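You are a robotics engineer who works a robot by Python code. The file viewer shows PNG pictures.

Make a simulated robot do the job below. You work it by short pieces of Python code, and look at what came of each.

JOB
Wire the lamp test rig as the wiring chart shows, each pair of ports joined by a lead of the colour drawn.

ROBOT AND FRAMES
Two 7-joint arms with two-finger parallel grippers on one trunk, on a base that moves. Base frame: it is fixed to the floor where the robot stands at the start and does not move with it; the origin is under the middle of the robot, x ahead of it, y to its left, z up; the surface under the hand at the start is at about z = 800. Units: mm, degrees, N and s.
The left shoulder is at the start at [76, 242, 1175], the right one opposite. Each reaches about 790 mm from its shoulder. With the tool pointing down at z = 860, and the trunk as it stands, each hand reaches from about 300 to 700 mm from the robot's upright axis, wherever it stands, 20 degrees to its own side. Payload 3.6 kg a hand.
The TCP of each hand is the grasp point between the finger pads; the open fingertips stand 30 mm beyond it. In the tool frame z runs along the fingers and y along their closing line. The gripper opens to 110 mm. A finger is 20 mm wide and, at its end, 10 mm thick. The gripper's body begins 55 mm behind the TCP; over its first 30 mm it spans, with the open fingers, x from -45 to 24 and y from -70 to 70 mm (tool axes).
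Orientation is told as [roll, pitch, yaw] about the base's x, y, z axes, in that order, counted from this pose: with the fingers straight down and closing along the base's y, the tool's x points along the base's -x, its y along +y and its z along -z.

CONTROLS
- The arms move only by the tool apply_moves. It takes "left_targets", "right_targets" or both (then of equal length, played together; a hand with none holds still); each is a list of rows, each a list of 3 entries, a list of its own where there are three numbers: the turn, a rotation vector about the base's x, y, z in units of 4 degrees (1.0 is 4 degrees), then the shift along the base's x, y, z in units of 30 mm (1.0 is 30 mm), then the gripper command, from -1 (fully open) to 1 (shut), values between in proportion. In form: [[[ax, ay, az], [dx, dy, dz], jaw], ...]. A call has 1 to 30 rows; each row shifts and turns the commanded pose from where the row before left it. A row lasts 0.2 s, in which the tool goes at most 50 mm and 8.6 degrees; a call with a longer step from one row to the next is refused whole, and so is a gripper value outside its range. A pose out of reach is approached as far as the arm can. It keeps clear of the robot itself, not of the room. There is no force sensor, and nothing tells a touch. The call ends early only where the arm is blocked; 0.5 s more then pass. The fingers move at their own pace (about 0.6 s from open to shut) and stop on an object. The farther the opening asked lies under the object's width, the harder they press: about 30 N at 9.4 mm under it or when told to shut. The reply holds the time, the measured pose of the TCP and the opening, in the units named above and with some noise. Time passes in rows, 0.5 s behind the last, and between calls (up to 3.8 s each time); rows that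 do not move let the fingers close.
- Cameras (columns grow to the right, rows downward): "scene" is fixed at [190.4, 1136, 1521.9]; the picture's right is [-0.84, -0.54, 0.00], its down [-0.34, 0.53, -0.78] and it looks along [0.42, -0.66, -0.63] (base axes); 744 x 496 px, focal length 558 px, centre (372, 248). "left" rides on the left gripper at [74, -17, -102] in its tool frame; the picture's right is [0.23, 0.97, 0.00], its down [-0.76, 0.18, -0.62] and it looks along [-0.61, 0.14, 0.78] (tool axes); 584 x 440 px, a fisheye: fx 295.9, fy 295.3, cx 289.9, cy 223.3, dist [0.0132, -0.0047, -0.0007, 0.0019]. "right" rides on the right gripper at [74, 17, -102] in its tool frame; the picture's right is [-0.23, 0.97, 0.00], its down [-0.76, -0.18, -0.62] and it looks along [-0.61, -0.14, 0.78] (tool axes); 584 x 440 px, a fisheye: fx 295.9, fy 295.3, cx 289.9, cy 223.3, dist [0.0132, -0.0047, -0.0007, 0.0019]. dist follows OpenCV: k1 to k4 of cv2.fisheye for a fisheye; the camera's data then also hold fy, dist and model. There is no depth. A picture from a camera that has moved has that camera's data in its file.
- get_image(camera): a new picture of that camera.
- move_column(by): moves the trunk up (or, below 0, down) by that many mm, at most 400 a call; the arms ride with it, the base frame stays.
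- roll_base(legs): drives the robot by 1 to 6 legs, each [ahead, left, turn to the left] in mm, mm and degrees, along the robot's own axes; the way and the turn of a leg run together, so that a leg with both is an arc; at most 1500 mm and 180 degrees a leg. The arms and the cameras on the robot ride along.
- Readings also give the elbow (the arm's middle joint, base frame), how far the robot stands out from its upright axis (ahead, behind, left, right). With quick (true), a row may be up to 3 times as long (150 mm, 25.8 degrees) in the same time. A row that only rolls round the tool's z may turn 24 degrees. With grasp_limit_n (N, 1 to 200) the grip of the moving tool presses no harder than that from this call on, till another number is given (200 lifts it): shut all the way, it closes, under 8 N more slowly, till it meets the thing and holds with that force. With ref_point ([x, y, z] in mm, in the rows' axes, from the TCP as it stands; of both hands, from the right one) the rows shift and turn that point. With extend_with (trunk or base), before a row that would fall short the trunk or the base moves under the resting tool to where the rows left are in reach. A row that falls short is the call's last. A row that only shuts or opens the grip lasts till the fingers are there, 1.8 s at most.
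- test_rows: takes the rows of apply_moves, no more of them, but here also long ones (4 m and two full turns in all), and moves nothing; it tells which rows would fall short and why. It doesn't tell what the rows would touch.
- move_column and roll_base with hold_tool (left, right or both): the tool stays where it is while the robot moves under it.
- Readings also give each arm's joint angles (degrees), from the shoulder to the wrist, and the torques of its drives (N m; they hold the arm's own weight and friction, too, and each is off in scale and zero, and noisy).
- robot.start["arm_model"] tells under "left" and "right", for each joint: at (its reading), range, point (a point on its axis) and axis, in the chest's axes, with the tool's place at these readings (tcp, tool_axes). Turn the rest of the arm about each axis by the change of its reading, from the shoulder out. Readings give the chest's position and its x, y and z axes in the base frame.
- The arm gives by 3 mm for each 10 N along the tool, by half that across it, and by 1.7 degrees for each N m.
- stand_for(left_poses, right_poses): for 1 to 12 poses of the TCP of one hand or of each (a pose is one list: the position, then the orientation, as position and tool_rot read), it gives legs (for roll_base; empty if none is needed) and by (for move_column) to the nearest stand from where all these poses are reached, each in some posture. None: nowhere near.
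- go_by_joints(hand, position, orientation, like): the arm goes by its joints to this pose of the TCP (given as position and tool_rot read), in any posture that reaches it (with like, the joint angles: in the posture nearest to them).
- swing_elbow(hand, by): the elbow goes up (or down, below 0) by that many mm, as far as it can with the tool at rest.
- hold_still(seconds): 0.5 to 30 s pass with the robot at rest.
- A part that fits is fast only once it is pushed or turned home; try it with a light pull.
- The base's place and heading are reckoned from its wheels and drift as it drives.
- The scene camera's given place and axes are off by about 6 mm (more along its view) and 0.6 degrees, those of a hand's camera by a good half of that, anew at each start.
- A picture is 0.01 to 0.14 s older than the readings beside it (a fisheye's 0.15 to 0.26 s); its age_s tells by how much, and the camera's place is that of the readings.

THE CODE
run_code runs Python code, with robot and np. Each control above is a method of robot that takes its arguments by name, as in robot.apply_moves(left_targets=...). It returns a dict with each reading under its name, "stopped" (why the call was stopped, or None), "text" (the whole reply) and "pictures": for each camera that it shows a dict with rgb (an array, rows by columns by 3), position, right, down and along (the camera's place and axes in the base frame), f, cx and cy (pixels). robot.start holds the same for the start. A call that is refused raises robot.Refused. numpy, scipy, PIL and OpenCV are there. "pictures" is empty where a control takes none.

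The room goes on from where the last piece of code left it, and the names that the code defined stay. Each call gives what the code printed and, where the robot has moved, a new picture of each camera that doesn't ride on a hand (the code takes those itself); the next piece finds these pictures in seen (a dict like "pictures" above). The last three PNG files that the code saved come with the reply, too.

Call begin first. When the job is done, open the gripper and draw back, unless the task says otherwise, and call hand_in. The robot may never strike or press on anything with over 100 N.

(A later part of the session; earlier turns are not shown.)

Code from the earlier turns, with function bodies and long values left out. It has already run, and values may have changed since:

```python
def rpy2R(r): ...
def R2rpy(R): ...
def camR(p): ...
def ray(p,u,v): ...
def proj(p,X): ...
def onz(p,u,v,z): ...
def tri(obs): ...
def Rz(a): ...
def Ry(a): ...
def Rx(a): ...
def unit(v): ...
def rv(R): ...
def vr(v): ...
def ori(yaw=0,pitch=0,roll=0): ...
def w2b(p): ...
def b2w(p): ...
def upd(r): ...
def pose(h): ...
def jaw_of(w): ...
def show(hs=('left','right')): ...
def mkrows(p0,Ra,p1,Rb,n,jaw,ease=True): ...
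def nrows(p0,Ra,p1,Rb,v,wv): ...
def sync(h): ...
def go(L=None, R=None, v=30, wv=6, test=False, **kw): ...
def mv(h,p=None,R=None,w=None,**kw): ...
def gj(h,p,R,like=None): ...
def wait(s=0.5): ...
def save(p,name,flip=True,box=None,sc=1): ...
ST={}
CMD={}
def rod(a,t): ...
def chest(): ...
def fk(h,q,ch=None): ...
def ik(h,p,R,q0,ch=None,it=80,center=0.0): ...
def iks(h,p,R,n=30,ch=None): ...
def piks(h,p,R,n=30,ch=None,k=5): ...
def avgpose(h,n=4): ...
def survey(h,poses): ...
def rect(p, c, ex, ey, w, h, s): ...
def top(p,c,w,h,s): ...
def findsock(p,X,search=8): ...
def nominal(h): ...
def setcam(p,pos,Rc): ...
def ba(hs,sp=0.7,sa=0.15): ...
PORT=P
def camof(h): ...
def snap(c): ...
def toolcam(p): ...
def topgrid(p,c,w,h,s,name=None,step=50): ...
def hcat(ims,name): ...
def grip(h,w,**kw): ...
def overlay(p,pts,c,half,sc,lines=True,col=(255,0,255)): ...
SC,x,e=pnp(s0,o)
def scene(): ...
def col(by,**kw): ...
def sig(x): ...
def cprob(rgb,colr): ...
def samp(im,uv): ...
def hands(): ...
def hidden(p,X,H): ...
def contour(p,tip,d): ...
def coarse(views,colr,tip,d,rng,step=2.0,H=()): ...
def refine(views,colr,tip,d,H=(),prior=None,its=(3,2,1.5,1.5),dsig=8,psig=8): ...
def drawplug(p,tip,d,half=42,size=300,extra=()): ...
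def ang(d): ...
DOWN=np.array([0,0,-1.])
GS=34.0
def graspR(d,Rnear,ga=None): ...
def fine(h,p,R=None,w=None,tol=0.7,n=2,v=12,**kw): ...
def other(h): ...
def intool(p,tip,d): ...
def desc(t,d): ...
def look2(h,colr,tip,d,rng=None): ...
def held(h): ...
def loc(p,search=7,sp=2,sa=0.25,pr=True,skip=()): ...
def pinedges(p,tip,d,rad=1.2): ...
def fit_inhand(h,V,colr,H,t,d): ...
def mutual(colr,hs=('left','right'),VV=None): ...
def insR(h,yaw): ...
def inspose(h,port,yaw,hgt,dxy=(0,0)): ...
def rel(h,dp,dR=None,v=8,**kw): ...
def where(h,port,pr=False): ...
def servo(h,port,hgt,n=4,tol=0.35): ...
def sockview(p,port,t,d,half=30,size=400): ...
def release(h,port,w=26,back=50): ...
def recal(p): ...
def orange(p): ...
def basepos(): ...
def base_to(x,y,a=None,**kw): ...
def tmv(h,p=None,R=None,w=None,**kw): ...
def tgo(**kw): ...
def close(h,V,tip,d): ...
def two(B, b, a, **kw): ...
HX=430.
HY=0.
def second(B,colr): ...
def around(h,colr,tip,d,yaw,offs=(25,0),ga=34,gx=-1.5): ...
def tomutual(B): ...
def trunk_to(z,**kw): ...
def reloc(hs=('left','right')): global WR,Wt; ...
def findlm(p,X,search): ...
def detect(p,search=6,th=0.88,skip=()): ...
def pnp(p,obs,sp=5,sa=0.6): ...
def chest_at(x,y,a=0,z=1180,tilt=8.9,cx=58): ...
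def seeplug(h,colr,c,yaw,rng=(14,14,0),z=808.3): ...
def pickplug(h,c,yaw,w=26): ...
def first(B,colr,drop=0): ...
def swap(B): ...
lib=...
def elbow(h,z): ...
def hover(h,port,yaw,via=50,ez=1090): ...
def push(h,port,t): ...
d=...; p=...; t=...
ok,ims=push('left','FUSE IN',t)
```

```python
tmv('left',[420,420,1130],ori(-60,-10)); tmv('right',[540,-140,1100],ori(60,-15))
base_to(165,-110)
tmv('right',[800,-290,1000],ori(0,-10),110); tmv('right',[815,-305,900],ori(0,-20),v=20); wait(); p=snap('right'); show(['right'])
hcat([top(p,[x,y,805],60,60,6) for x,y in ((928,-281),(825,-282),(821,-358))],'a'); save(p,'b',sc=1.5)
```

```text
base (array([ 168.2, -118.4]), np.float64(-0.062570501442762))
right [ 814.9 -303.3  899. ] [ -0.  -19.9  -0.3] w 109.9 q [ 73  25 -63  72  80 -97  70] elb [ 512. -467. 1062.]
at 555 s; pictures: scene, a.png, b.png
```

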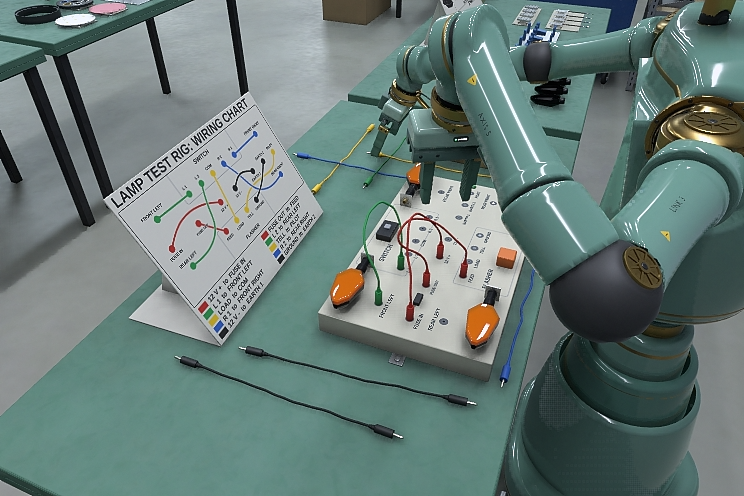

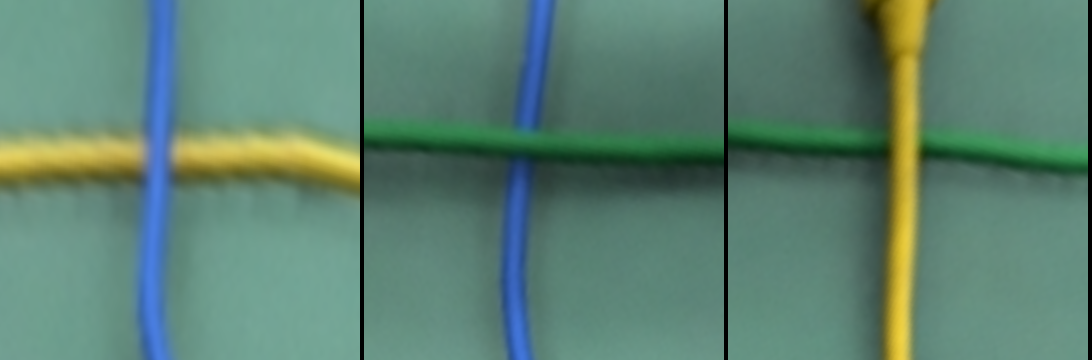

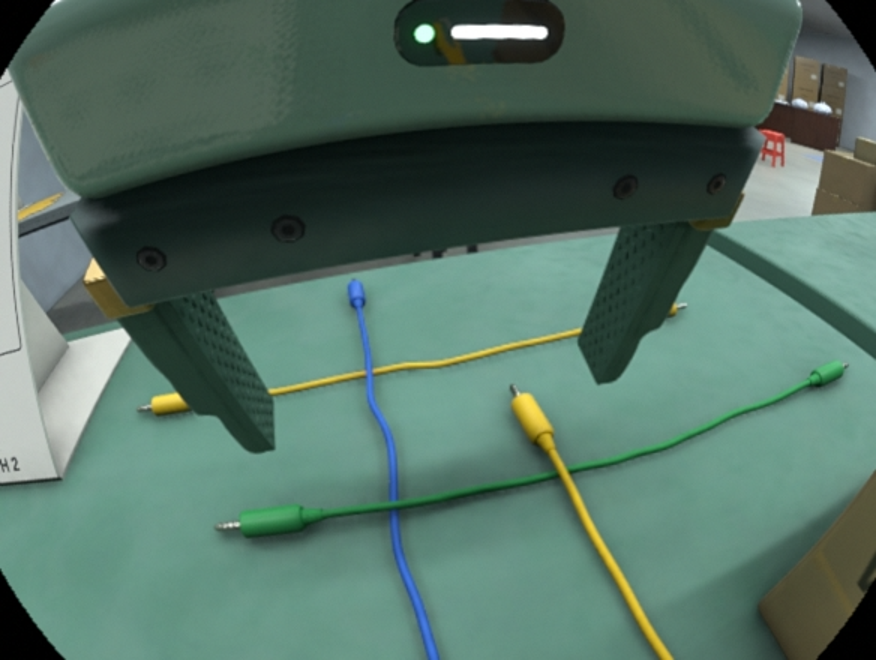

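```python
tmv('right',[850,-359,890],ori(0,-20),40,v=20); wait()
c,yw,im,sc=seeplug('right','yellow',(862,-359),180); hcat([im],'a'); show(['right'])
```

```text
plug centre [ 864.6 -356.   808.3] yaw 180.9 {'n': [26], 'rms': 0.18, 'b': [-0.14]} 0.95
right [ 849.3 -357.4  889.9] [  0.  -19.7  -0.3] w 40.6 q [ 74  25 -60  59  79 -90  55] elb [ 514. -465. 1069.]
at 557 s; pictures: scene, a.png
```

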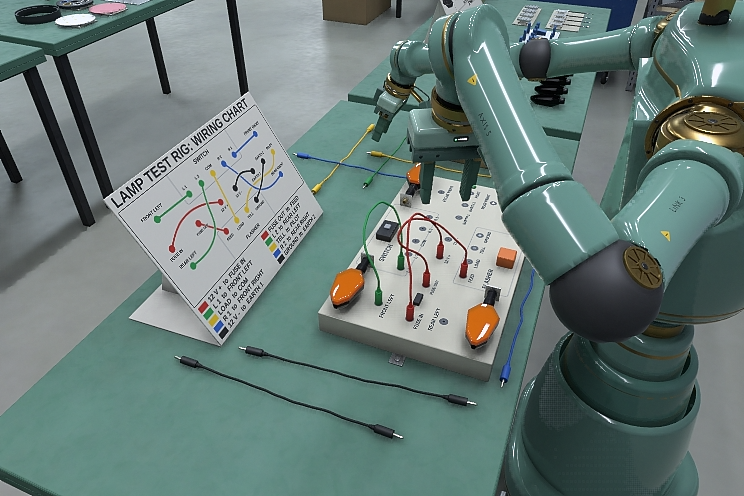

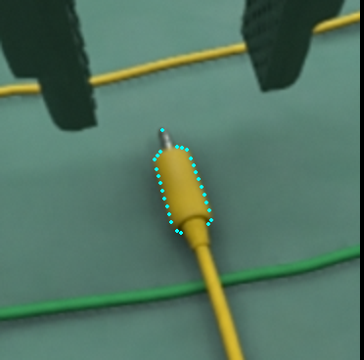

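```python
Rk=ori(0,-18); tp=np.array([c[0]+1.5,c[1],806.6])-30*Rk[:,2]
fine('right',tp+[0,0,18],Rk,26); fine('right',tp,Rk,v=6,n=1); grip('right',0); print(ST['right_width'])
sync('right'); tp=CMD['right'][0].copy()
tmv('right',tp+[0,0,30],v=8); tmv('right',tp+[-90,33,30],v=10); wait(); p=snap('right'); save(p,'a'); show(['right'])
```

```text
10.7
right [ 768.3 -323.7  866. ] [ -0.1 -17.8  -0.3] w 10.7 q [ 65  32 -61  84  79 -99  74] elb [ 483. -502. 1038.]
at 565 s; pictures: scene, a.png
```

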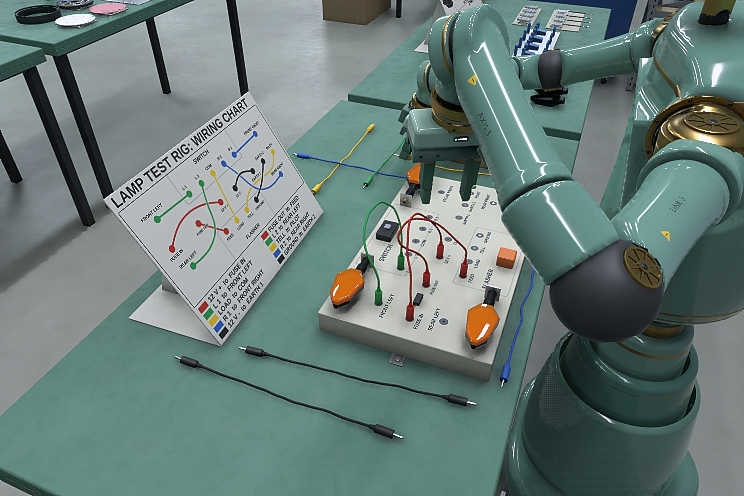

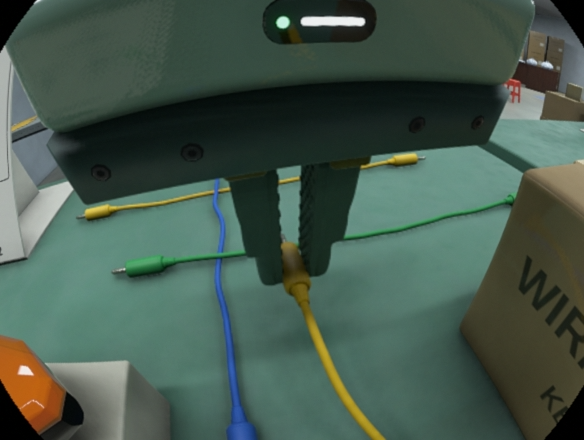

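```python
tmv('right',tp+[-90,33,1.5],v=8); grip('right',30); tmv('right',tp+[-90,33,90],v=15); tmv('right',[740,-330,1060],ori(0,-10)); wait(); p=snap('right'); save(p,'b')
base_to(160,-40,15)
tmv('right',[800,-230,1000],ori(-90,0),40); tmv('right',[825,-226,890],v=20); wait(); show()
c,yw,im,sc=seeplug('right','green',(827,-224),-90); hcat([im],'a')
```

```text
base (array([159.3, -35.5]), np.float64(14.737429498557239))
left [ 430.9  374.3 1129.6] [  0.  -10.1 -45.1] w 43.7 q [  95   78  -56  125  159 -133   41] elb [ 185.  529. 1186.]
right [ 826.  -223.9  889.7] [ -0.1   0.  -89.8] w 39.8 q [  84   42  -81   64  112 -101  158] elb [ 579. -370. 1115.]
 plug centre [ 832.4 -224.8  808.3] yaw -91.9 {'n': [26], 'rms': 0.32, 'b': [-0.24]} 0.79
at 579 s; pictures: scene, b.png, a.png
```

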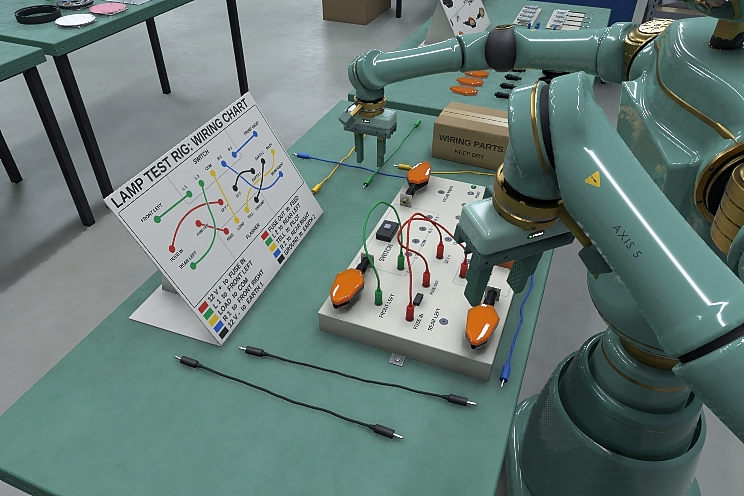

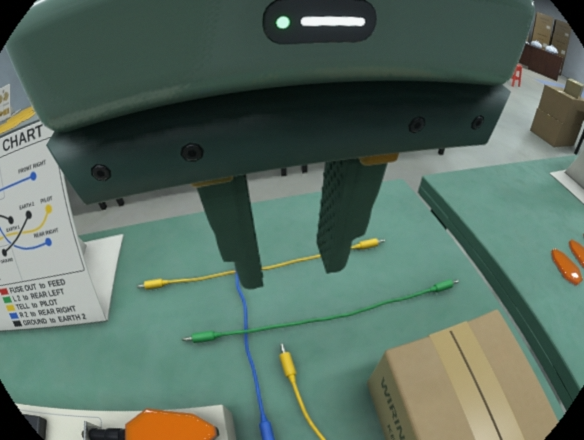

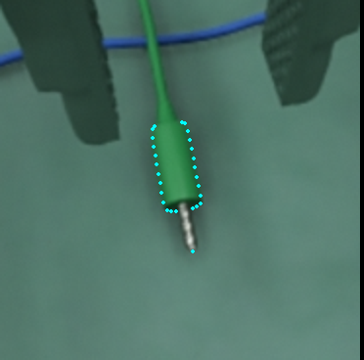

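```python
pickplug('right',c,yw)
tmv('right',[822,-260,980],ori(-90,0),v=15); tmv('right',[800,-370,1110],v=15)
col(290); show(['right']); assert pose('right')[0][2]>1380
tmv('right',[660,-250,1430],ori(0,0),v=20)
base_to(0,0,0); tmv('right',[450,-150,1430],ori(90,0),v=20); reloc(); show()
tip,d,V=first('left','green')
```

```text
at [ 832.2 -225.5  833.8]
 width 10.9
chest [ 164.4  -38.  1468.1] tilt 0.6 [-583.0, 180.0]
right [ 801.9 -369.6 1399.7] [  0.2  -0.2 -90.3] w 10.9 q [ 103   46  -88   45  136 -131  151] elb [ 519. -404. 1519.]
base (array([-2.3, -0.9]), np.float64(0.437429498557238))
 loc left 15 rms 0.05 dtcp [-0.7  1.5 -0.3] [-0.11, -0.02, -0.24]
 loc right 41 rms 0.06 dtcp [-1.9 -3.2  0.5] [-0.03, 0.17, -0.15]
left [ 362.5  331.3 1419.7] [ -0.1 -10.1 -59.5] w 43.7 q [  94   71  -68  115  151 -129   33] elb [ 138.  526. 1493.]
right [ 451.6 -151.1 1429.5] [ 0.   0.1 89.9] w 10.9 q [ 100   32  -76   91  152 -139   26] elb [ 300. -379. 1527.]
 plug [ 431.7  -12.7 1072.7] [0.6, 0.2] {'n': [25, 26], 'rms': 0.6, 'b': [-0.34, -0.4], 'sc': 0.75}
 plug [ 432.2  -13.4 1071.7] [0.3, 0.9] {'n': [23, 26], 'rms': 0.41, 'b': [-0.01, -0.42], 'sc': 0.74}
 plug [ 431.5  -14.3 1071.4] [0.0, 0.1] {'n': [23, 26], 'rms': 0.42, 'b': [-0.03, -0.46], 'sc': 0.74}
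 in tool tip [16.4 -0.1 49.2] ang 33.0 side -0.5 G [-2.1  0.2 20.7]
at 623 s; pictures: scene, a.png
```

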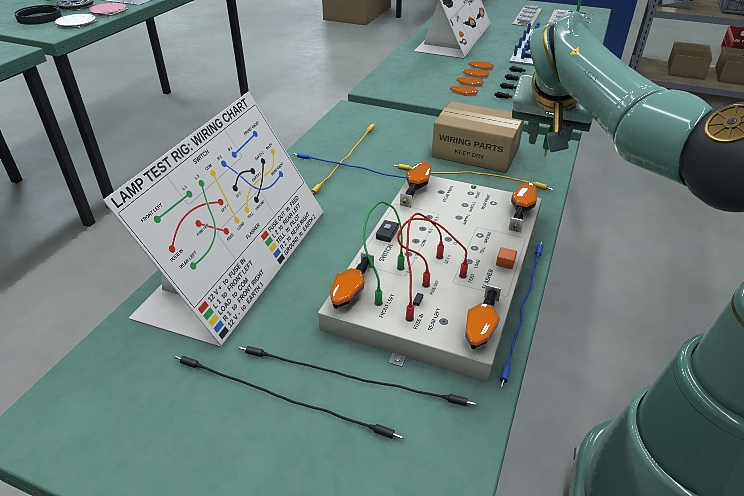

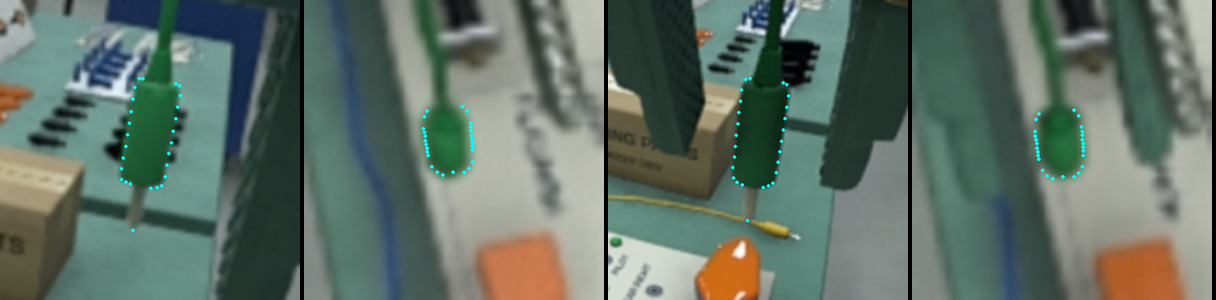

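```python
lib=r'''
def second(B,colr,ga=32):
    A=other(B); s=1 if B=='left' else -1
    two(B,(90,1380,0),(-70,1125,-36)); wait(3)
    tip,d,info,V=look2(A,colr,np.array([HX,HY+s*24,1070.]),DOWN,(26,36,26)); ims=[drawplug(p,tip,d) for p in V]
    if info['sc']>0.6:
        tip,d,V=around(A,colr,tip,d,90*s,ga=ga); ims+=[drawplug(p,tip,d) for p in V]
    else: ims+=[p['rgb'][::-1,::-1] for p in V]
    hcat(ims,'b'); return tip,d,V
def goodG(V,tip,d):
    t,dd=intool(V[0],tip,d); G=t-GS*dd; return abs(G[0]+1.5)<3.2 and abs(G[2]-22)<3 and abs(G[1])<4
'''
open('lib21.py','w').write(lib); exec(lib)
close('left',V,tip,d); swap('left'); tip,d,V=second('left','green')
if goodG(V,tip,d):
    close('right',V,tip,d); tomutual('left'); VV=mutual('green')
```

```text
closed left 11.3
off right [ 0.5 -4.1 -3.8] [-0.1 -0.1  0.2]
 plug [ 428.2   13.9 1070.7] [0.9, 4.8] {'n': [26, 26], 'rms': 0.32, 'b': [-0.1, -0.28], 'sc': 0.81}
 plug [ 428.2   16.5 1071.6] [0.9, 10.6] {'n': [26, 23], 'rms': 0.34, 'b': [-0.17, -0.39], 'sc': 0.8}
 plug [ 427.6   23.2 1071.3] [1.4, 15.5] {'n': [25, 19], 'rms': 0.5, 'b': [0.36, -0.02], 'sc': 0.8}
 in tool tip [12.1  0.4 55.5] ang 27.1 side -0.5 G [-3.4  0.6 25.2]
 plug [ 427.9   13.5 1071.4] [0.7, 3.3] {'n': [26, 23], 'rms': 0.4, 'b': [-0.17, -0.17], 'sc': 0.77}
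 in tool tip [24.3 -0.7 42.7] ang 45.5 side 0.9 G [ 0.1 -1.2 18.9]
 plug [ 428.3   17.5 1073. ] [1.7, 14.0] {'n': [26, 24], 'rms': 0.31, 'b': [-0.22, -0.22], 'sc': 0.81}
 in tool tip [13.9  0.8 51.4] ang 22.8 side -0.8 G [ 0.7  1.3 20. ]
 closed right 11.2
 loc left 39 rms 0.05 dtcp [-1.9 -0.9 -0.4] [-0.03, 0.08, -0.17]
 loc right 44 rms 0.03 dtcp [-2.  -1.9  1.1] [0.08, 0.06, 0.01]
left {'n': [6, 10], 'rms': 0.33, 'b': [-0.05, -0.46], 'pin': [4, 5]} tip [16.9 -0.1 47.7] ang 35.0 side -0.4
right {'n': [9, 13], 'rms': 0.34, 'b': [-0.36, -0.46], 'pin': [4, 5]} tip [15.1  0.3 52.6] ang 29.6 side -0.1
at 653 s; pictures: scene, b.png, a.png
```

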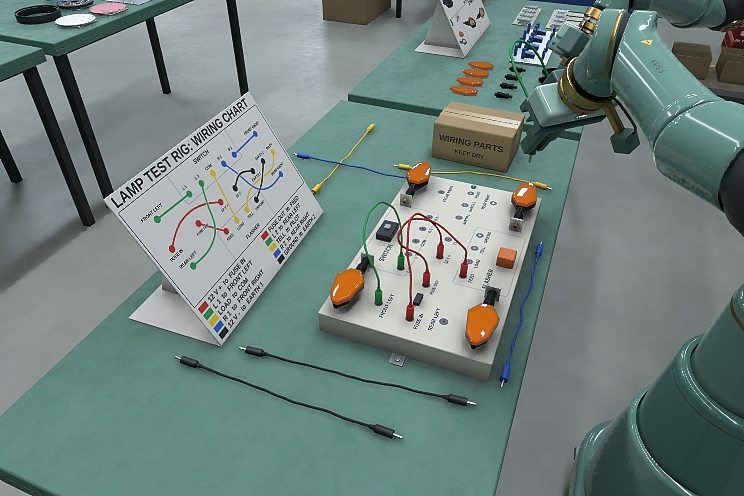

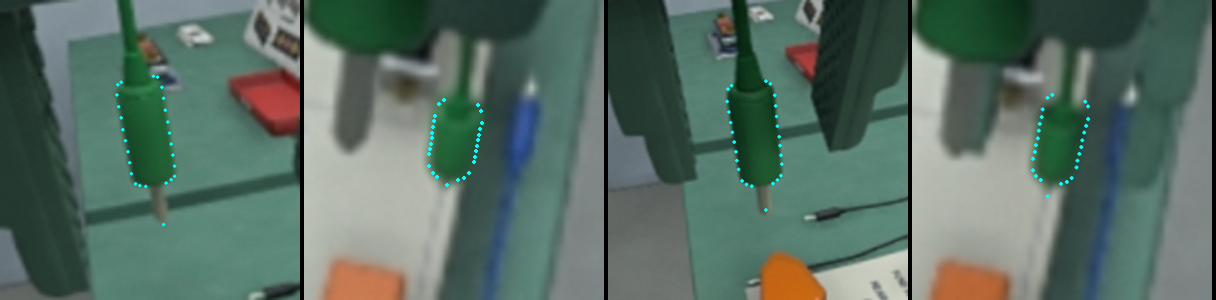

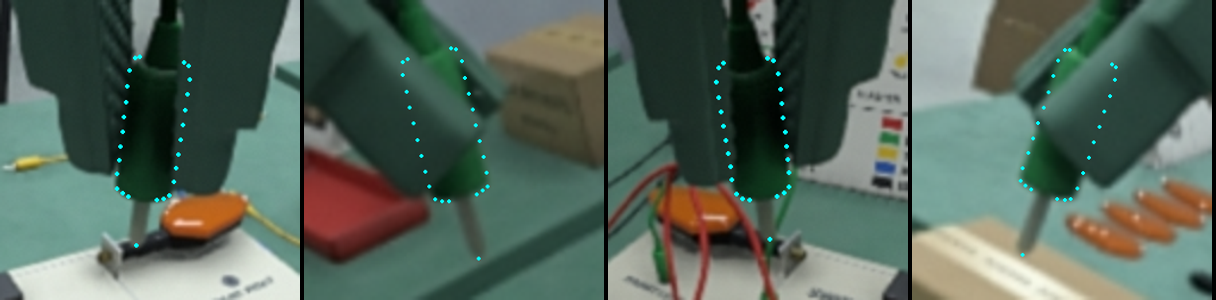

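```python
trunk_to(1180,hold_tool='both'); base_to(50,70); reloc()
tgo(L=inspose('left',(520,200),-45,240),R=inspose('right',(640,35),105,220),v=20)
tgo(L=inspose('left',(520,195),-45,150),R=inspose('right',(638,36),105,60),v=15)
p,t,d=hover('right','L2',105,via=0); show()
hcat([sockview(p,'L2',t,d),p['rgb'][::-1,::-1]],'a')
```

```text
chest [  53.3   -2.  1181.7] tilt 8.8 [-293.0, 470.0]
base (array([51.6, 69.8]), np.float64(0.7374294985572387))
 loc left 33 rms 0.03 dtcp [-4.3 -4.4 -1. ] [0.1, -0.04, -0.19]
 loc right 22 rms 0.03 dtcp [-3.5 -5.5  1.7] [0.14, -0.05, -0.22]
 frame moved [-3.9 -4.9  0. ] -0.2
  right tip-port [0.11, 3.56, 13.83] tilt [0.2, 0.2] n 16 | meas-cmd [-1.5  0.9 -1.1]
  right tip-port [0.08, 0.19, 4.41] tilt [0.1, 0.2] n 15 | meas-cmd [-1.4  0.6  0.3]
left [ 509.   203.6 1046.7] [  0.5 -35.  -45.2] w 11.3 q [ 75  49 -57 128  98 -95  55] elb [ 326.  529. 1103.]
right [636.2  28.3 903.1] [  0.  -29.7 104.8] w 11.2 q [  72   10  -54   55  112 -105  -37] elb [ 409. -206. 1052.]
at 669 s; pictures: scene, a.png
```

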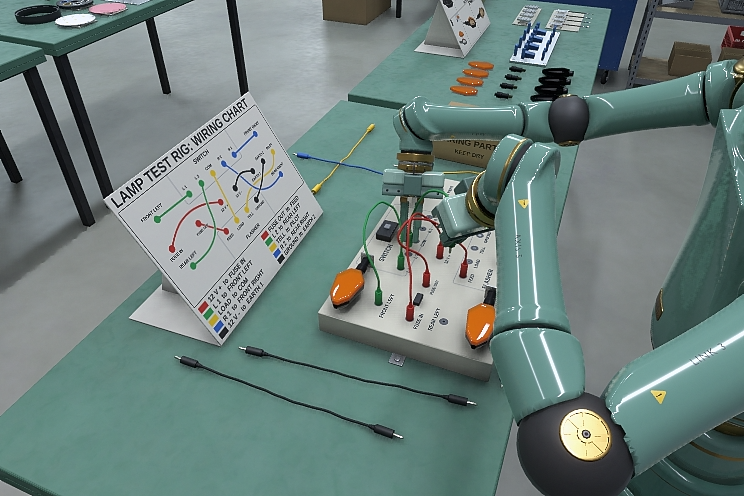

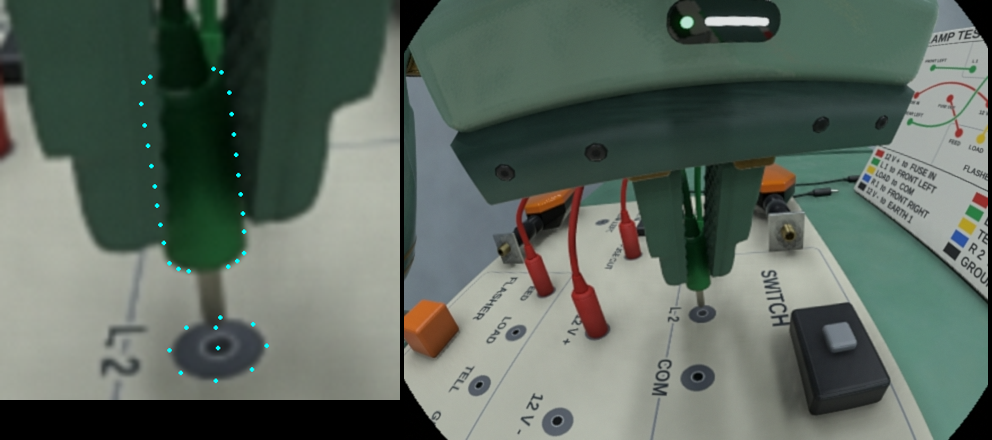

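```python
ok,ims=push('right','L2',t)
if ok:
    release('right','L2'); rel('right',np.array([10,-50,70.]),v=15); sync('right'); tmv('right',[600,-140,1060],ori(95,-30))
    p,t,d=hover('left','REAR LEFT',-45,via=70); ims.append(sockview(p,'REAR LEFT',t,d)); show(); ims.append(p['rgb'][::-1,::-1])
hcat(ims,'a')
```

```text
aim -4.5  right tip-port [0.07, 0.48, -4.99] tilt [0.4, 0.4] n 15 | meas-cmd [-2.5 -0.2 -0.6]
 aim -11  right tip-port [0.14, 0.54, -10.55] tilt [0.3, 0.3] n 15 | meas-cmd [-1.4  0.7  0.8]
 aim -18  right tip-port [0.17, 0.58, -15.43] tilt [0.1, 0.3] n 15 | meas-cmd [-1.7 -0.2  2.3]
 aim -21.5  right tip-port [0.2, 0.61, -16.72] tilt [0.1, 0.3] n 15 | meas-cmd [-2.   0.6  5.1]
 aim -23.5  right tip-port [0.21, 0.62, -16.71] tilt [0.1, 0.4] n 15 | meas-cmd [-2.   0.6  7. ]
 pull  right tip-port [0.19, 0.54, -16.69] tilt [0.1, -0.1] n 15 | meas-cmd [-1.9  1.  -1. ]
  left tip-port [1.26, 5.13, 13.82] tilt [-0.3, 0.4] n 12 | meas-cmd [ 0.1  1.4 -0.6]
  left tip-port [0.22, -0.85, 3.83] tilt [-0.2, 0.3] n 9 | meas-cmd [ 0.1  1.4 -1.3]
  left tip-port [0.4, 0.1, 4.46] tilt [-0.1, 0.3] n 9 | meas-cmd [ 0.6  1.  -0.1]
  left tip-port [0.01, -0.3, 3.87] tilt [-0.2, 0.3] n 8 | meas-cmd [-1.   0.6 -1.5]
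left [507.9 195.  896.6] [  0.6 -34.7 -45.4] w 11.3 q [ 61  49 -71 123  69 -73  47] elb [ 299.  528. 1048.]
right [ 601.5 -140.1 1060.9] [  0.2 -29.9  94.8] w 26.1 q [  82   41  -53   82  139 -119  -14] elb [ 371. -360. 1123.]
at 692 s; pictures: scene, a.png
```

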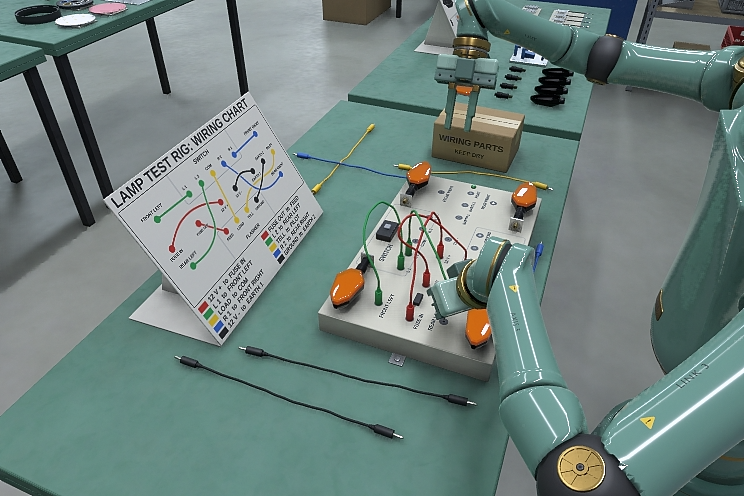

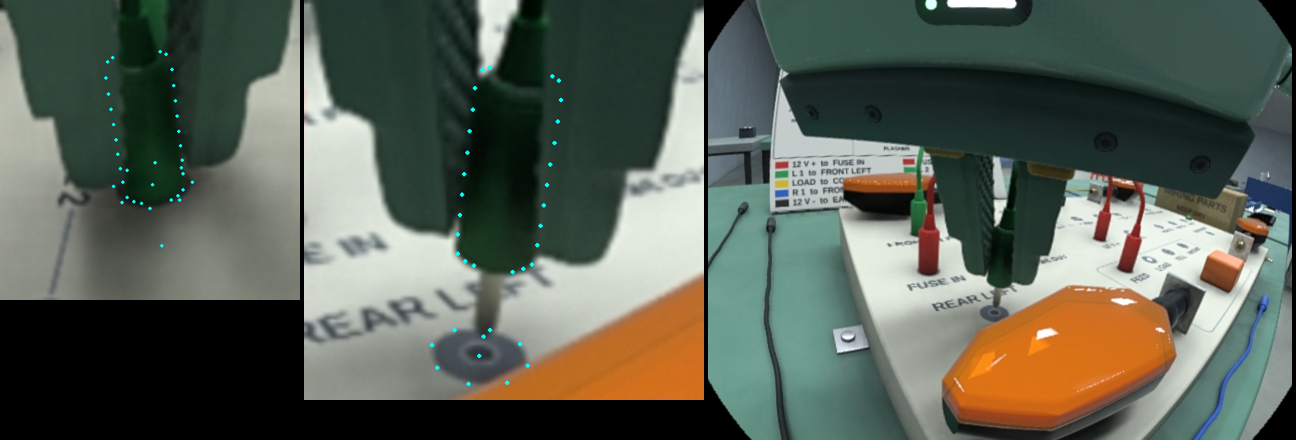

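```python
_reloc=reloc
def reloc(hs=('left','right')): wait(1); _reloc(hs)
ok,ims=push('left','REAR LEFT',t)
if ok:
    release('left','REAR LEFT'); rel('left',np.array([-30,40,70.]),v=15); sync('left'); tmv('left',[440,300,1060],ori(-45,-20)); reloc(); ims.append(snap('left')['rgb'][::-1,::-1]); tmv('left',[400,380,1130],ori(-50,-10),44); show()
hcat(ims,'a')
```

```text
aim -4.5  left tip-port [-0.27, 0.29, -4.43] tilt [-0.2, 0.2] n 5 | meas-cmd [-0.8  1.1  0.6]
 aim -11  left tip-port [-0.24, 0.21, -9.51] tilt [-0.0, -0.0] n 3 | meas-cmd [-0.6  1.3  1.1]
 aim -18  left tip-port [-0.09, 0.09, -14.62] tilt [-0.1, 0.1] n 3 | meas-cmd [-0.4  2.3  3.6]
 aim -21.5  left tip-port [0.11, 0.09, -15.91] tilt [0.1, 0.1] n 2 | meas-cmd [0.4 1.2 5.5]
 aim -23.5  left tip-port [0.15, 0.07, -15.92] tilt [0.3, -0.1] n 2 | meas-cmd [0.3 1.4 7.4]
 pull  left tip-port [-0.32, 0.2, -15.65] tilt [-0.2, 0.3] n 3 | meas-cmd [ 0.7  1.  -1.3]
 loc left 17 rms 0.05 dtcp [ 0.6  1.7 -0.8] [-0.14, 0.07, 0.06]
 loc right 30 rms 0.03 dtcp [ 1.5  1.1 -0. ] [0.13, -0.03, 0.03]
left [ 401.3  379.1 1129.1] [ -0.2 -10.4 -50.3] w 44.3 q [ 103   77  -64  129  155 -127   51] elb [ 210.  607. 1199.]
right [ 602.1 -139.1 1060.5] [  0.2 -29.9  94.9] w 26.1 q [  82   41  -53   82  139 -119  -14] elb [ 371. -360. 1123.]
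at 708 s; pictures: scene, a.png
```

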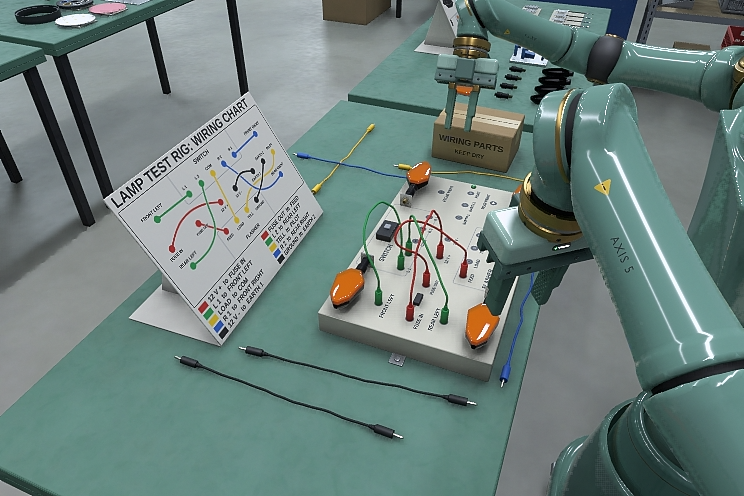

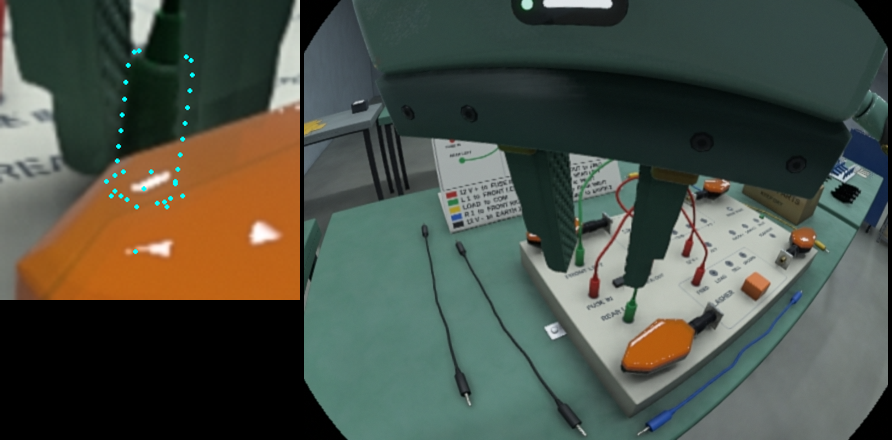

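```python
g=onz(SC,541,186,808.3); print(g)
tmv('right',[480,-330,1040],ori(10,0),40); base_to(20,0); tmv('right',[g[0]+10,g[1],900],ori(0,0),v=20); wait(); show(['right'])
p=snap('right'); c,yw,im,sc=seeplug('right','yellow',g,5); hcat([im,p['rgb'][::-1,::-1]],'a')
```

```text
[ 438.9 -361.   808.3]
base (array([20.9, -1.9]), np.float64(0.3336055077624476))
right [ 450.3 -359.8  898.6] [ 0.   0.3 -0.1] w 40.0 q [  74   71  -77  112  109 -100   72] elb [ 218. -528. 1130.]
 plug centre [ 437.9 -369.3  808.3] yaw -11.4 {'n': [23], 'rms': 0.43, 'b': [-0.11]} 0.74
at 715 s; pictures: scene, a.png
```

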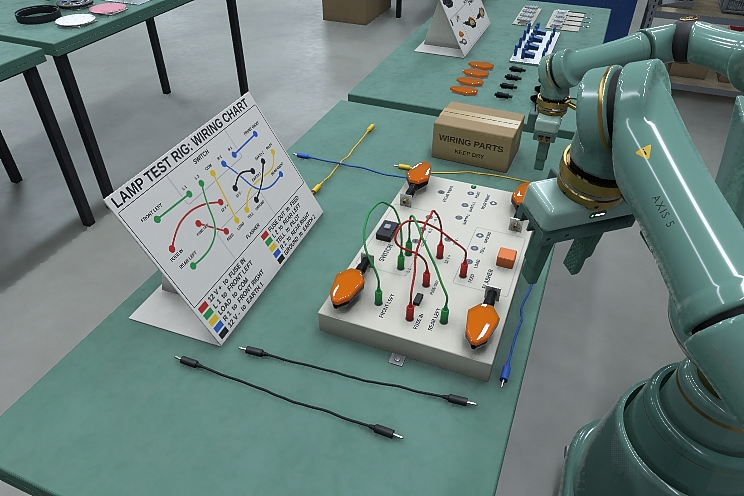

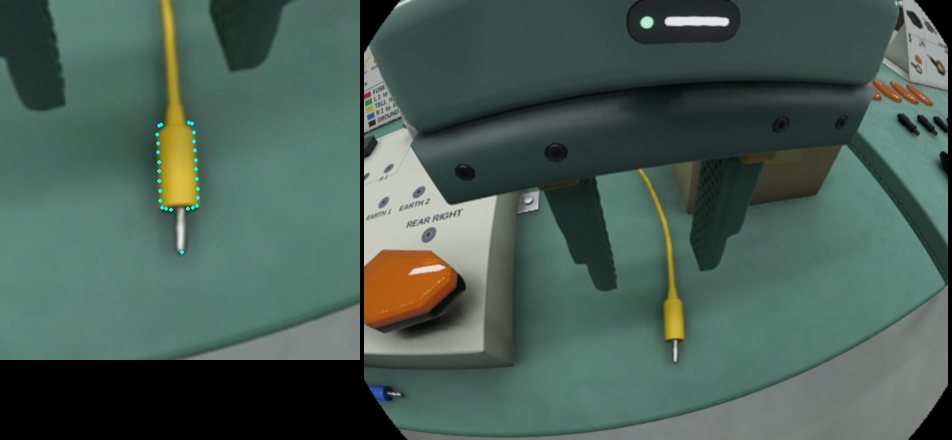

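```python
c,yw,im,sc=seeplug('right','yellow',c,-12,rng=(4,4,0))
pickplug('right',c,yw)
tmv('right',[480,-355,1000],ori(0,0),v=15); tmv('right',[560,-330,1120],v=15)
col(290); show(['right']); assert pose('right')[0][2]>1380
tmv('right',[450,-180,1430],ori(90,0),v=20)
tip,d,V=first('left','yellow')
```

```text
plug centre [ 437.  -369.2  808.2] yaw -11.6 {'n': [25], 'rms': 0.7, 'b': [-0.17]} 0.96
 at [ 436.7 -368.5  833.9]
 width 11.0
chest [  21.3    0.1 1470.2] tilt 0.6 [-585.0, 178.0]
right [ 558.3 -331.5 1410. ] [ 0.  -0.2  0. ] w 11.0 q [ 107   42  -94   66  143 -126   70] elb [ 290. -421. 1541.]
 plug [ 431.6  -11.3 1065.4] [0.7, 3.1] {'n': [26, 26], 'rms': 0.29, 'b': [0.16, -0.04], 'sc': 0.93}
 plug [ 431.7  -11.7 1065.7] [0.5, 1.6] {'n': [26, 26], 'rms': 0.42, 'b': [0.37, -0.03], 'sc': 0.92}
 plug [ 431.2  -14.7 1065.2] [0.3, -3.7] {'n': [26, 26], 'rms': 0.36, 'b': [0.01, -0.12], 'sc': 0.92}
 in tool tip [15.1 -0.5 51.6] ang 28.6 side -0.4 G [-1.1 -0.2 21.7]
at 747 s; pictures: scene, a.png
```

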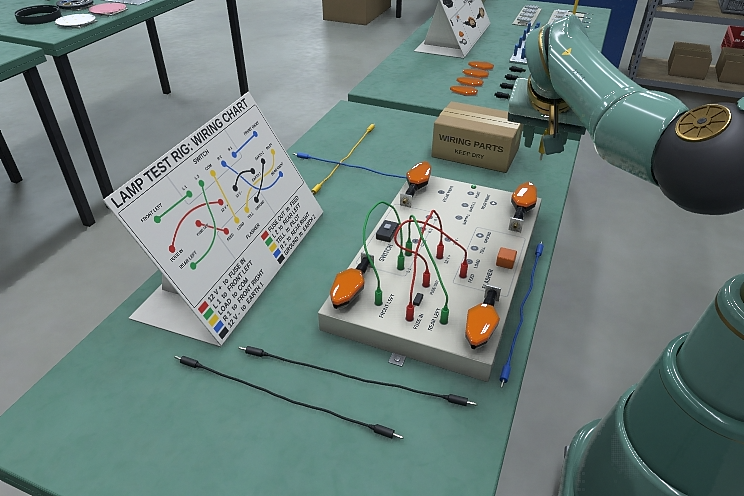

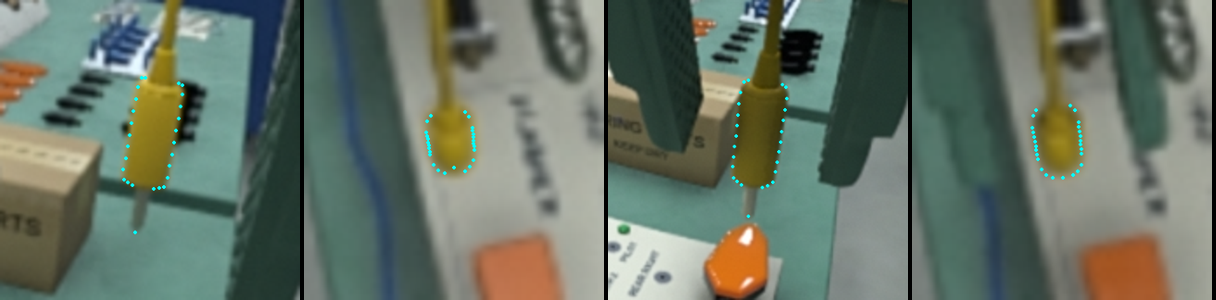

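```python
lib=r'''
def look2(h,colr,tip,d,rng=None):
    V=[snap(h),snap(other(h))]; H=hands(); sc=1
    if rng is not None: tip,sc=coarse(V,colr,tip,d,rng)
    tip,d,info=refine(V,colr,tip,d,H,prior=lambda a,b:[(b[1]-d[1])*57.3/1.2]); info['sc']=round(float(sc),2); print(' plug',tip,ang(d),info)
    return tip,d,info,V
def second(B,colr,ga=32,tilt=9):
    A=other(B); s=1 if B=='left' else -1
    two(B,(90,1380,0),(-70,1125,-36)); wait(3)
    tip,d,info,V=look2(A,colr,np.array([HX,HY+s*20,1070.]),unit([0,s*np.tan(np.radians(tilt)),-1]),(26,36,26)); ims=[drawplug(p,tip,d) for p in V]
    if info['sc']>0.6:
        tip,d,V=around(A,colr,tip,d,90*s,ga=ga); ims+=[drawplug(p,tip,d) for p in V]
    else: ims+=[p['rgb'][::-1,::-1] for p in V]
    hcat(ims,'b'); return tip,d,V
'''
open('lib22.py','w').write(lib); exec(lib)
close('left',V,tip,unit([0,-.02,-1])); swap('left'); tip,d,V=second('left','yellow')
if goodG(V,tip,d):
    close('right',V,tip,d); tomutual('left'); VV=mutual('yellow')
```

```text
closed left 11.3
 plug [ 428.1   17.1 1070.5] [0.2, 7.9] {'n': [26, 23], 'rms': 0.24, 'b': [0.0, -0.16], 'sc': 0.95}
 plug [ 427.8   16.4 1070.2] [0.2, 4.7] {'n': [26, 25], 'rms': 0.31, 'b': [0.11, -0.18], 'sc': 0.95}
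 plug [ 428.3   16.1 1068.1] [0.3, 5.2] {'n': [26, 25], 'rms': 0.33, 'b': [0.01, -0.29], 'sc': 0.95}
 in tool tip [17.5  1.  52.4] ang 31.3 side 0.1 G [-0.1  1.  23.4]
 closed right 10.5
 loc left 35 rms 0.04 dtcp [ 3.2  2.1 -0.7] [-0.01, -0.03, 0.11]
 loc right 39 rms 0.02 dtcp [ 3.6  2.6 -0.7] [0.04, 0.02, 0.29]
left {'n': [8, 15], 'rms': 0.49, 'b': [0.2, -0.03], 'pin': [4, 5]} tip [14.9  0.  51.3] ang 32.2 side -0.1
right {'n': [10, 14], 'rms': 0.35, 'b': [-0.18, -0.12], 'pin': [4, 5]} tip [17.2  0.3 53.1] ang 32.4 side -0.2
at 771 s; pictures: scene, b.png, a.png
```

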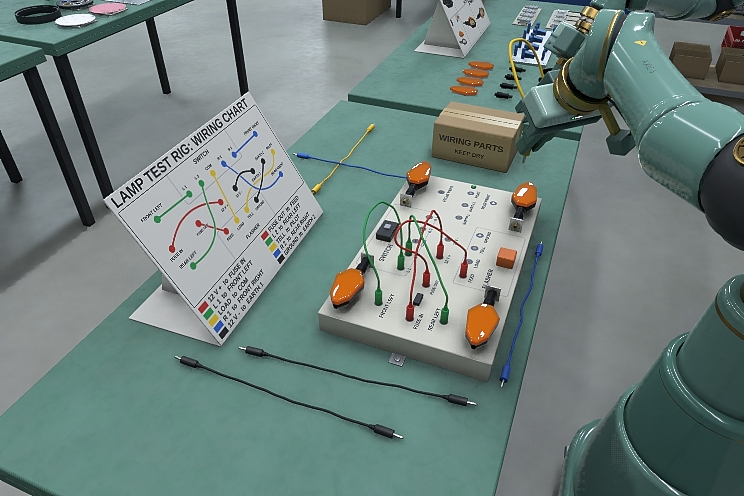

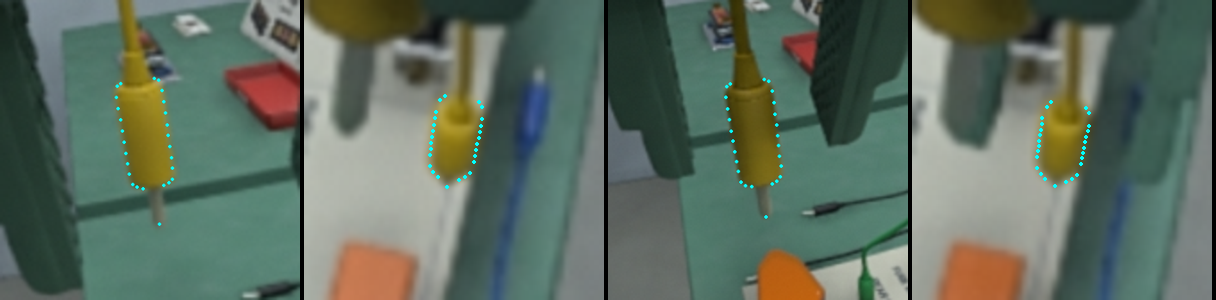

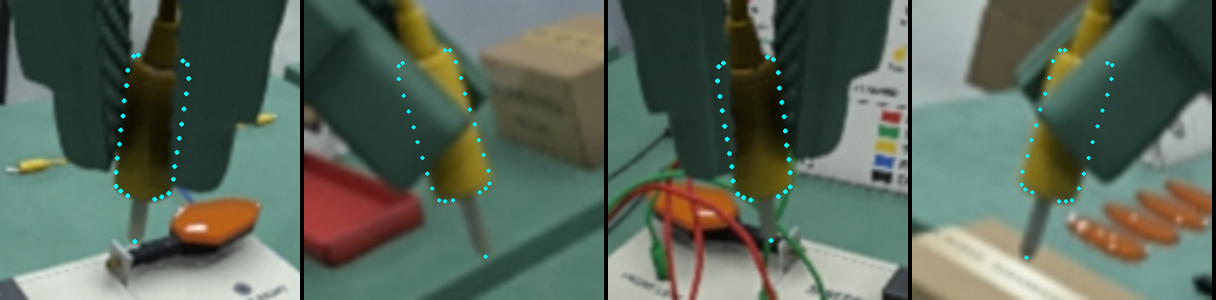

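```python
trunk_to(1180,hold_tool='both'); base_to(45,10); reloc()
tgo(L=inspose('left',(490,80),-15,230),R=inspose('right',(638,-15),97,220),v=20)
tgo(L=inspose('left',(490,70),-10,170),R=inspose('right',(636,-10),97,60),v=15)
p,t,d=hover('right','COM',97,via=0); show()
hcat([sockview(p,'COM',t,d),p['rgb'][::-1,::-1]],'a')
```

```text
chest [  72.2    0.5 1183.2] tilt 8.7 [-294.0, 469.0]
base (array([41.7, 10.3]), np.float64(0.4336055077624472))
 loc left 33 rms 0.05 dtcp [ 3.8  2.  -0.6] [-0.07, 0.03, 0.02]
 loc right 28 rms 0.04 dtcp [3.9 1.1 0.7] [0.14, 0.06, 0.01]
 frame moved [3.9 1.5 0. ] 0.01
  right tip-port [0.03, 1.43, 12.6] tilt [0.1, -0.1] n 16 | meas-cmd [ 2.1  0.  -1.9]
  right tip-port [-1.71, -0.2, 3.83] tilt [0.1, -0.1] n 16 | meas-cmd [-0.4 -1.8 -2.4]
  right tip-port [-0.3, 0.31, 4.33] tilt [0.1, -0.1] n 16 | meas-cmd [-1.1 -1.4  0.1]
  right tip-port [0.74, 0.39, 3.96] tilt [0.1, -0.1] n 17 | meas-cmd [-0.6  0.2 -1.7]
  right tip-port [0.77, 0.24, 3.95] tilt [0.1, -0.1] n 17 | meas-cmd [ 0.2  0.5 -1.8]
left [ 476.1   72.3 1065.5] [  0.5 -32.1 -10.4] w 10.9 q [ 105   28  -86  129  104 -113  127] elb [ 406.  379. 1213.]
right [637.8 -15.7 903. ] [  0.2 -32.2  96.7] w 10.5 q [ 73  14 -62  58 113 -93 -33] elb [ 410. -273. 1062.]
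at 790 s; pictures: scene, a.png
```

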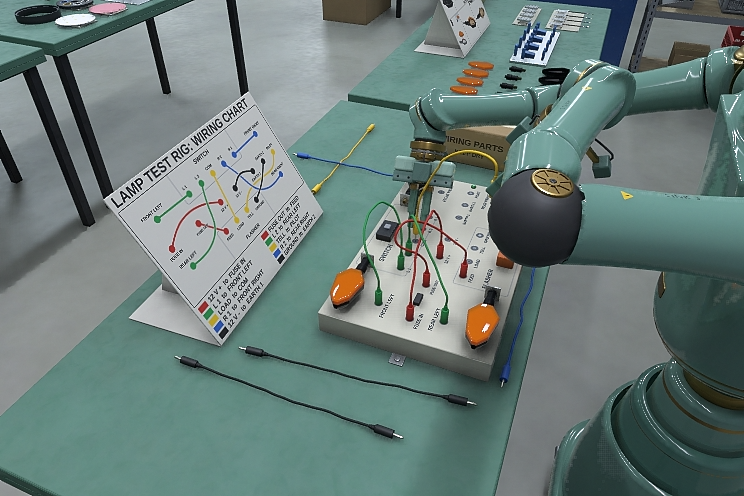

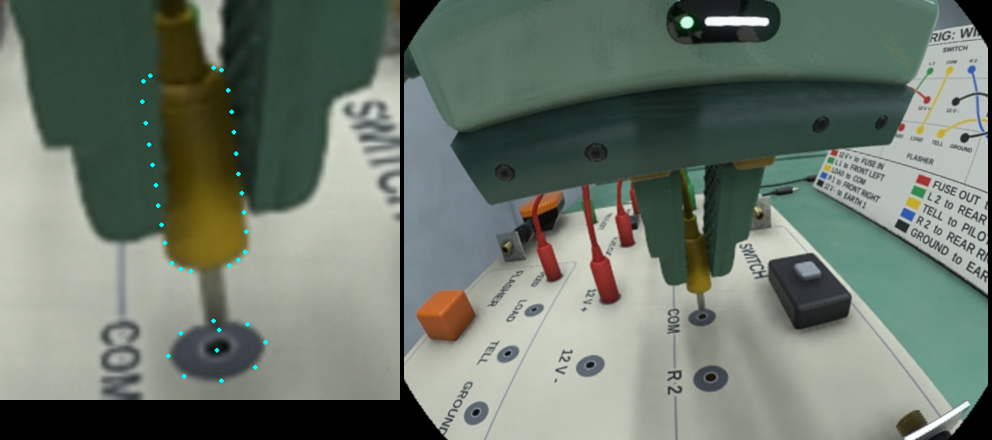

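```python
p,t,d=servo('right','COM',4,n=2,tol=0.5)
ok,ims=push('right','COM',t)
if ok:
    release('right','COM'); rel('right',np.array([10,-50,70.]),v=15); sync('right'); tmv('right',[590,-190,1050],ori(90,-30))
    tmv('left',*inspose('left',(505,25),0,110),v=15)
    p,t,d=hover('left','LOAD',0,via=60); ims.append(sockview(p,'LOAD',t,d)); show(); ims.append(p['rgb'][::-1,::-1])
hcat(ims,'a')
```

```text
right tip-port [0.77, 0.24, 3.95] tilt [0.1, -0.1] n 17 | meas-cmd [ 0.2  0.5 -1.8]
  right tip-port [-0.5, -0.56, 4.15] tilt [0.1, -0.1] n 16 | meas-cmd [-0.2 -0.5 -0.7]
  right tip-port [-0.36, 0.57, 4.65] tilt [0.1, -0.1] n 16 | meas-cmd [-0.1 -0.3 -1.4]
 aim -4.5  right tip-port [0.31, 0.32, -5.02] tilt [0.1, -0.2] n 14 | meas-cmd [-0.6 -0.1 -0.9]
 aim -11  right tip-port [0.34, 0.28, -10.41] tilt [0.3, -0.1] n 13 | meas-cmd [ 0.4 -0.5  0.2]
 aim -18  right tip-port [0.29, 0.37, -15.7] tilt [0.3, 0.0] n 13 | meas-cmd [0.3 0.4 1.6]
 aim -21.5  right tip-port [0.3, 0.4, -16.66] tilt [0.1, 0.1] n 13 | meas-cmd [ 0.1 -0.3  3.9]
 aim -23.5  right tip-port [0.51, 0.3, -16.68] tilt [0.2, 0.1] n 12 | meas-cmd [-0.1 -0.3  5.8]
 pull  right tip-port [0.28, 0.35, -16.69] tilt [0.2, -0.3] n 13 | meas-cmd [ 0.   0.1 -2.1]
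  left tip-port [-0.8, 1.81, 12.53] tilt [-0.3, 0.0] n 41 | meas-cmd [ 1.2 -0.5 -0.8]
  left tip-port [-0.13, 0.46, 4.27] tilt [-0.4, 0.0] n 35 | meas-cmd [ 0.8  0.4 -1.5]
  left tip-port [-0.15, 0.32, 4.45] tilt [-0.3, 0.0] n 35 | meas-cmd [ 0.7  0.8 -1.2]
  left tip-port [0.69, -0.78, 3.86] tilt [-0.3, 0.0] n 35 | meas-cmd [0.8 1.1 0.5]
  left tip-port [-0.48, 0.05, 4.06] tilt [-0.3, 0.0] n 35 | meas-cmd [ 1.   0.4 -0.2]
left [507.8  19.7 901.5] [  0.2 -31.9  -0.2] w 10.9 q [  86   14 -100  110   76 -106  134] elb [ 417.  306. 1107.]
right [ 588.9 -188.7 1049.1] [  0.4 -30.1  90. ] w 25.9 q [  82   45  -58   88  136 -110  -13] elb [ 356. -431. 1126.]
at 816 s; pictures: scene, a.png
```

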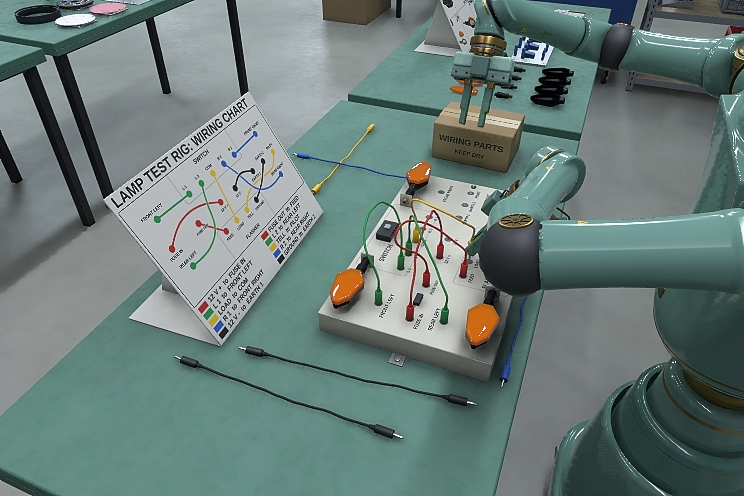

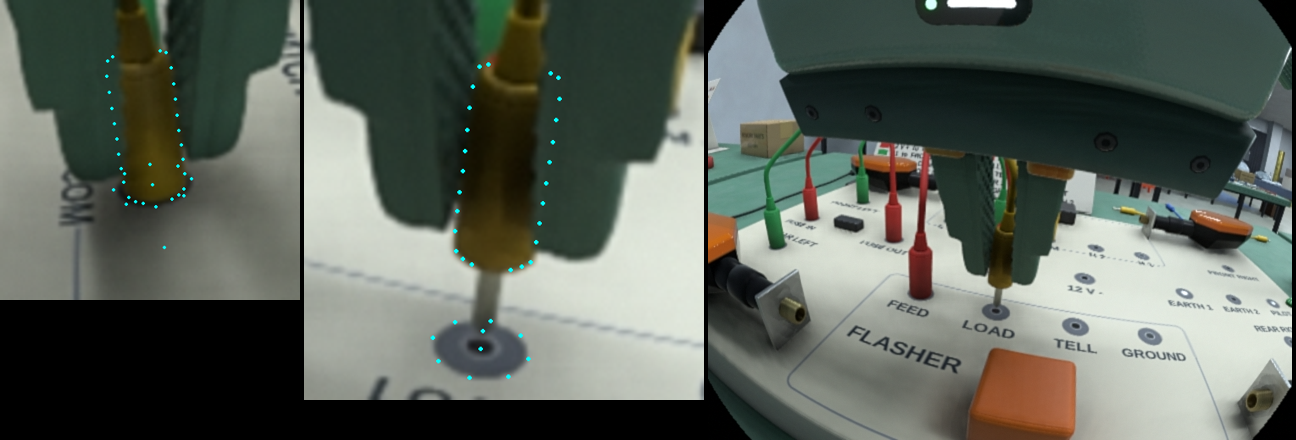

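```python
ok,ims=push('left','LOAD',t)
if ok:
    release('left','LOAD',w=22); rel('left',np.array([-40,0,80.]),v=15); sync('left'); tmv('left',[430,100,1100],ori(-20,-20)); tmv('left',[420,330,1080],ori(-20,-5),44); wait(); ims.append(snap('right')['rgb'][::-1,::-1]); show()
hcat(ims,'a')
```

```text
aim -4.5  left tip-port [0.15, 0.07, -3.86] tilt [-0.4, 0.0] n 34 | meas-cmd [1.8 0.2 0.8]
 aim -11  left tip-port [0.18, 0.07, -9.6] tilt [-0.2, 0.1] n 32 | meas-cmd [1.1 0.1 0.9]
 aim -18  left tip-port [0.2, 0.07, -14.88] tilt [-0.0, 0.1] n 29 | meas-cmd [1.7 1.5 2.3]
 aim -21.5  left tip-port [0.26, 0.06, -15.76] tilt [0.3, 0.1] n 27 | meas-cmd [0.8 0.2 5.7]
 aim -23.5  left tip-port [0.29, 0.05, -15.78] tilt [0.5, 0.1] n 27 | meas-cmd [0.7 0.1 7.7]
 pull  left tip-port [0.18, 0.07, -15.77] tilt [-0.2, -0.1] n 29 | meas-cmd [ 1.2  0.4 -1.2]
left [ 419.4  329.9 1079.2] [  0.   -5.  -19.7] w 44.3 q [ 101   74  -73  129  144 -125   79] elb [ 222.  550. 1192.]
right [ 588.1 -189.2 1050.2] [  0.5 -30.   90.1] w 25.9 q [  82   45  -58   88  136 -110  -13] elb [ 354. -427. 1127.]
at 833 s; pictures: scene, a.png
```

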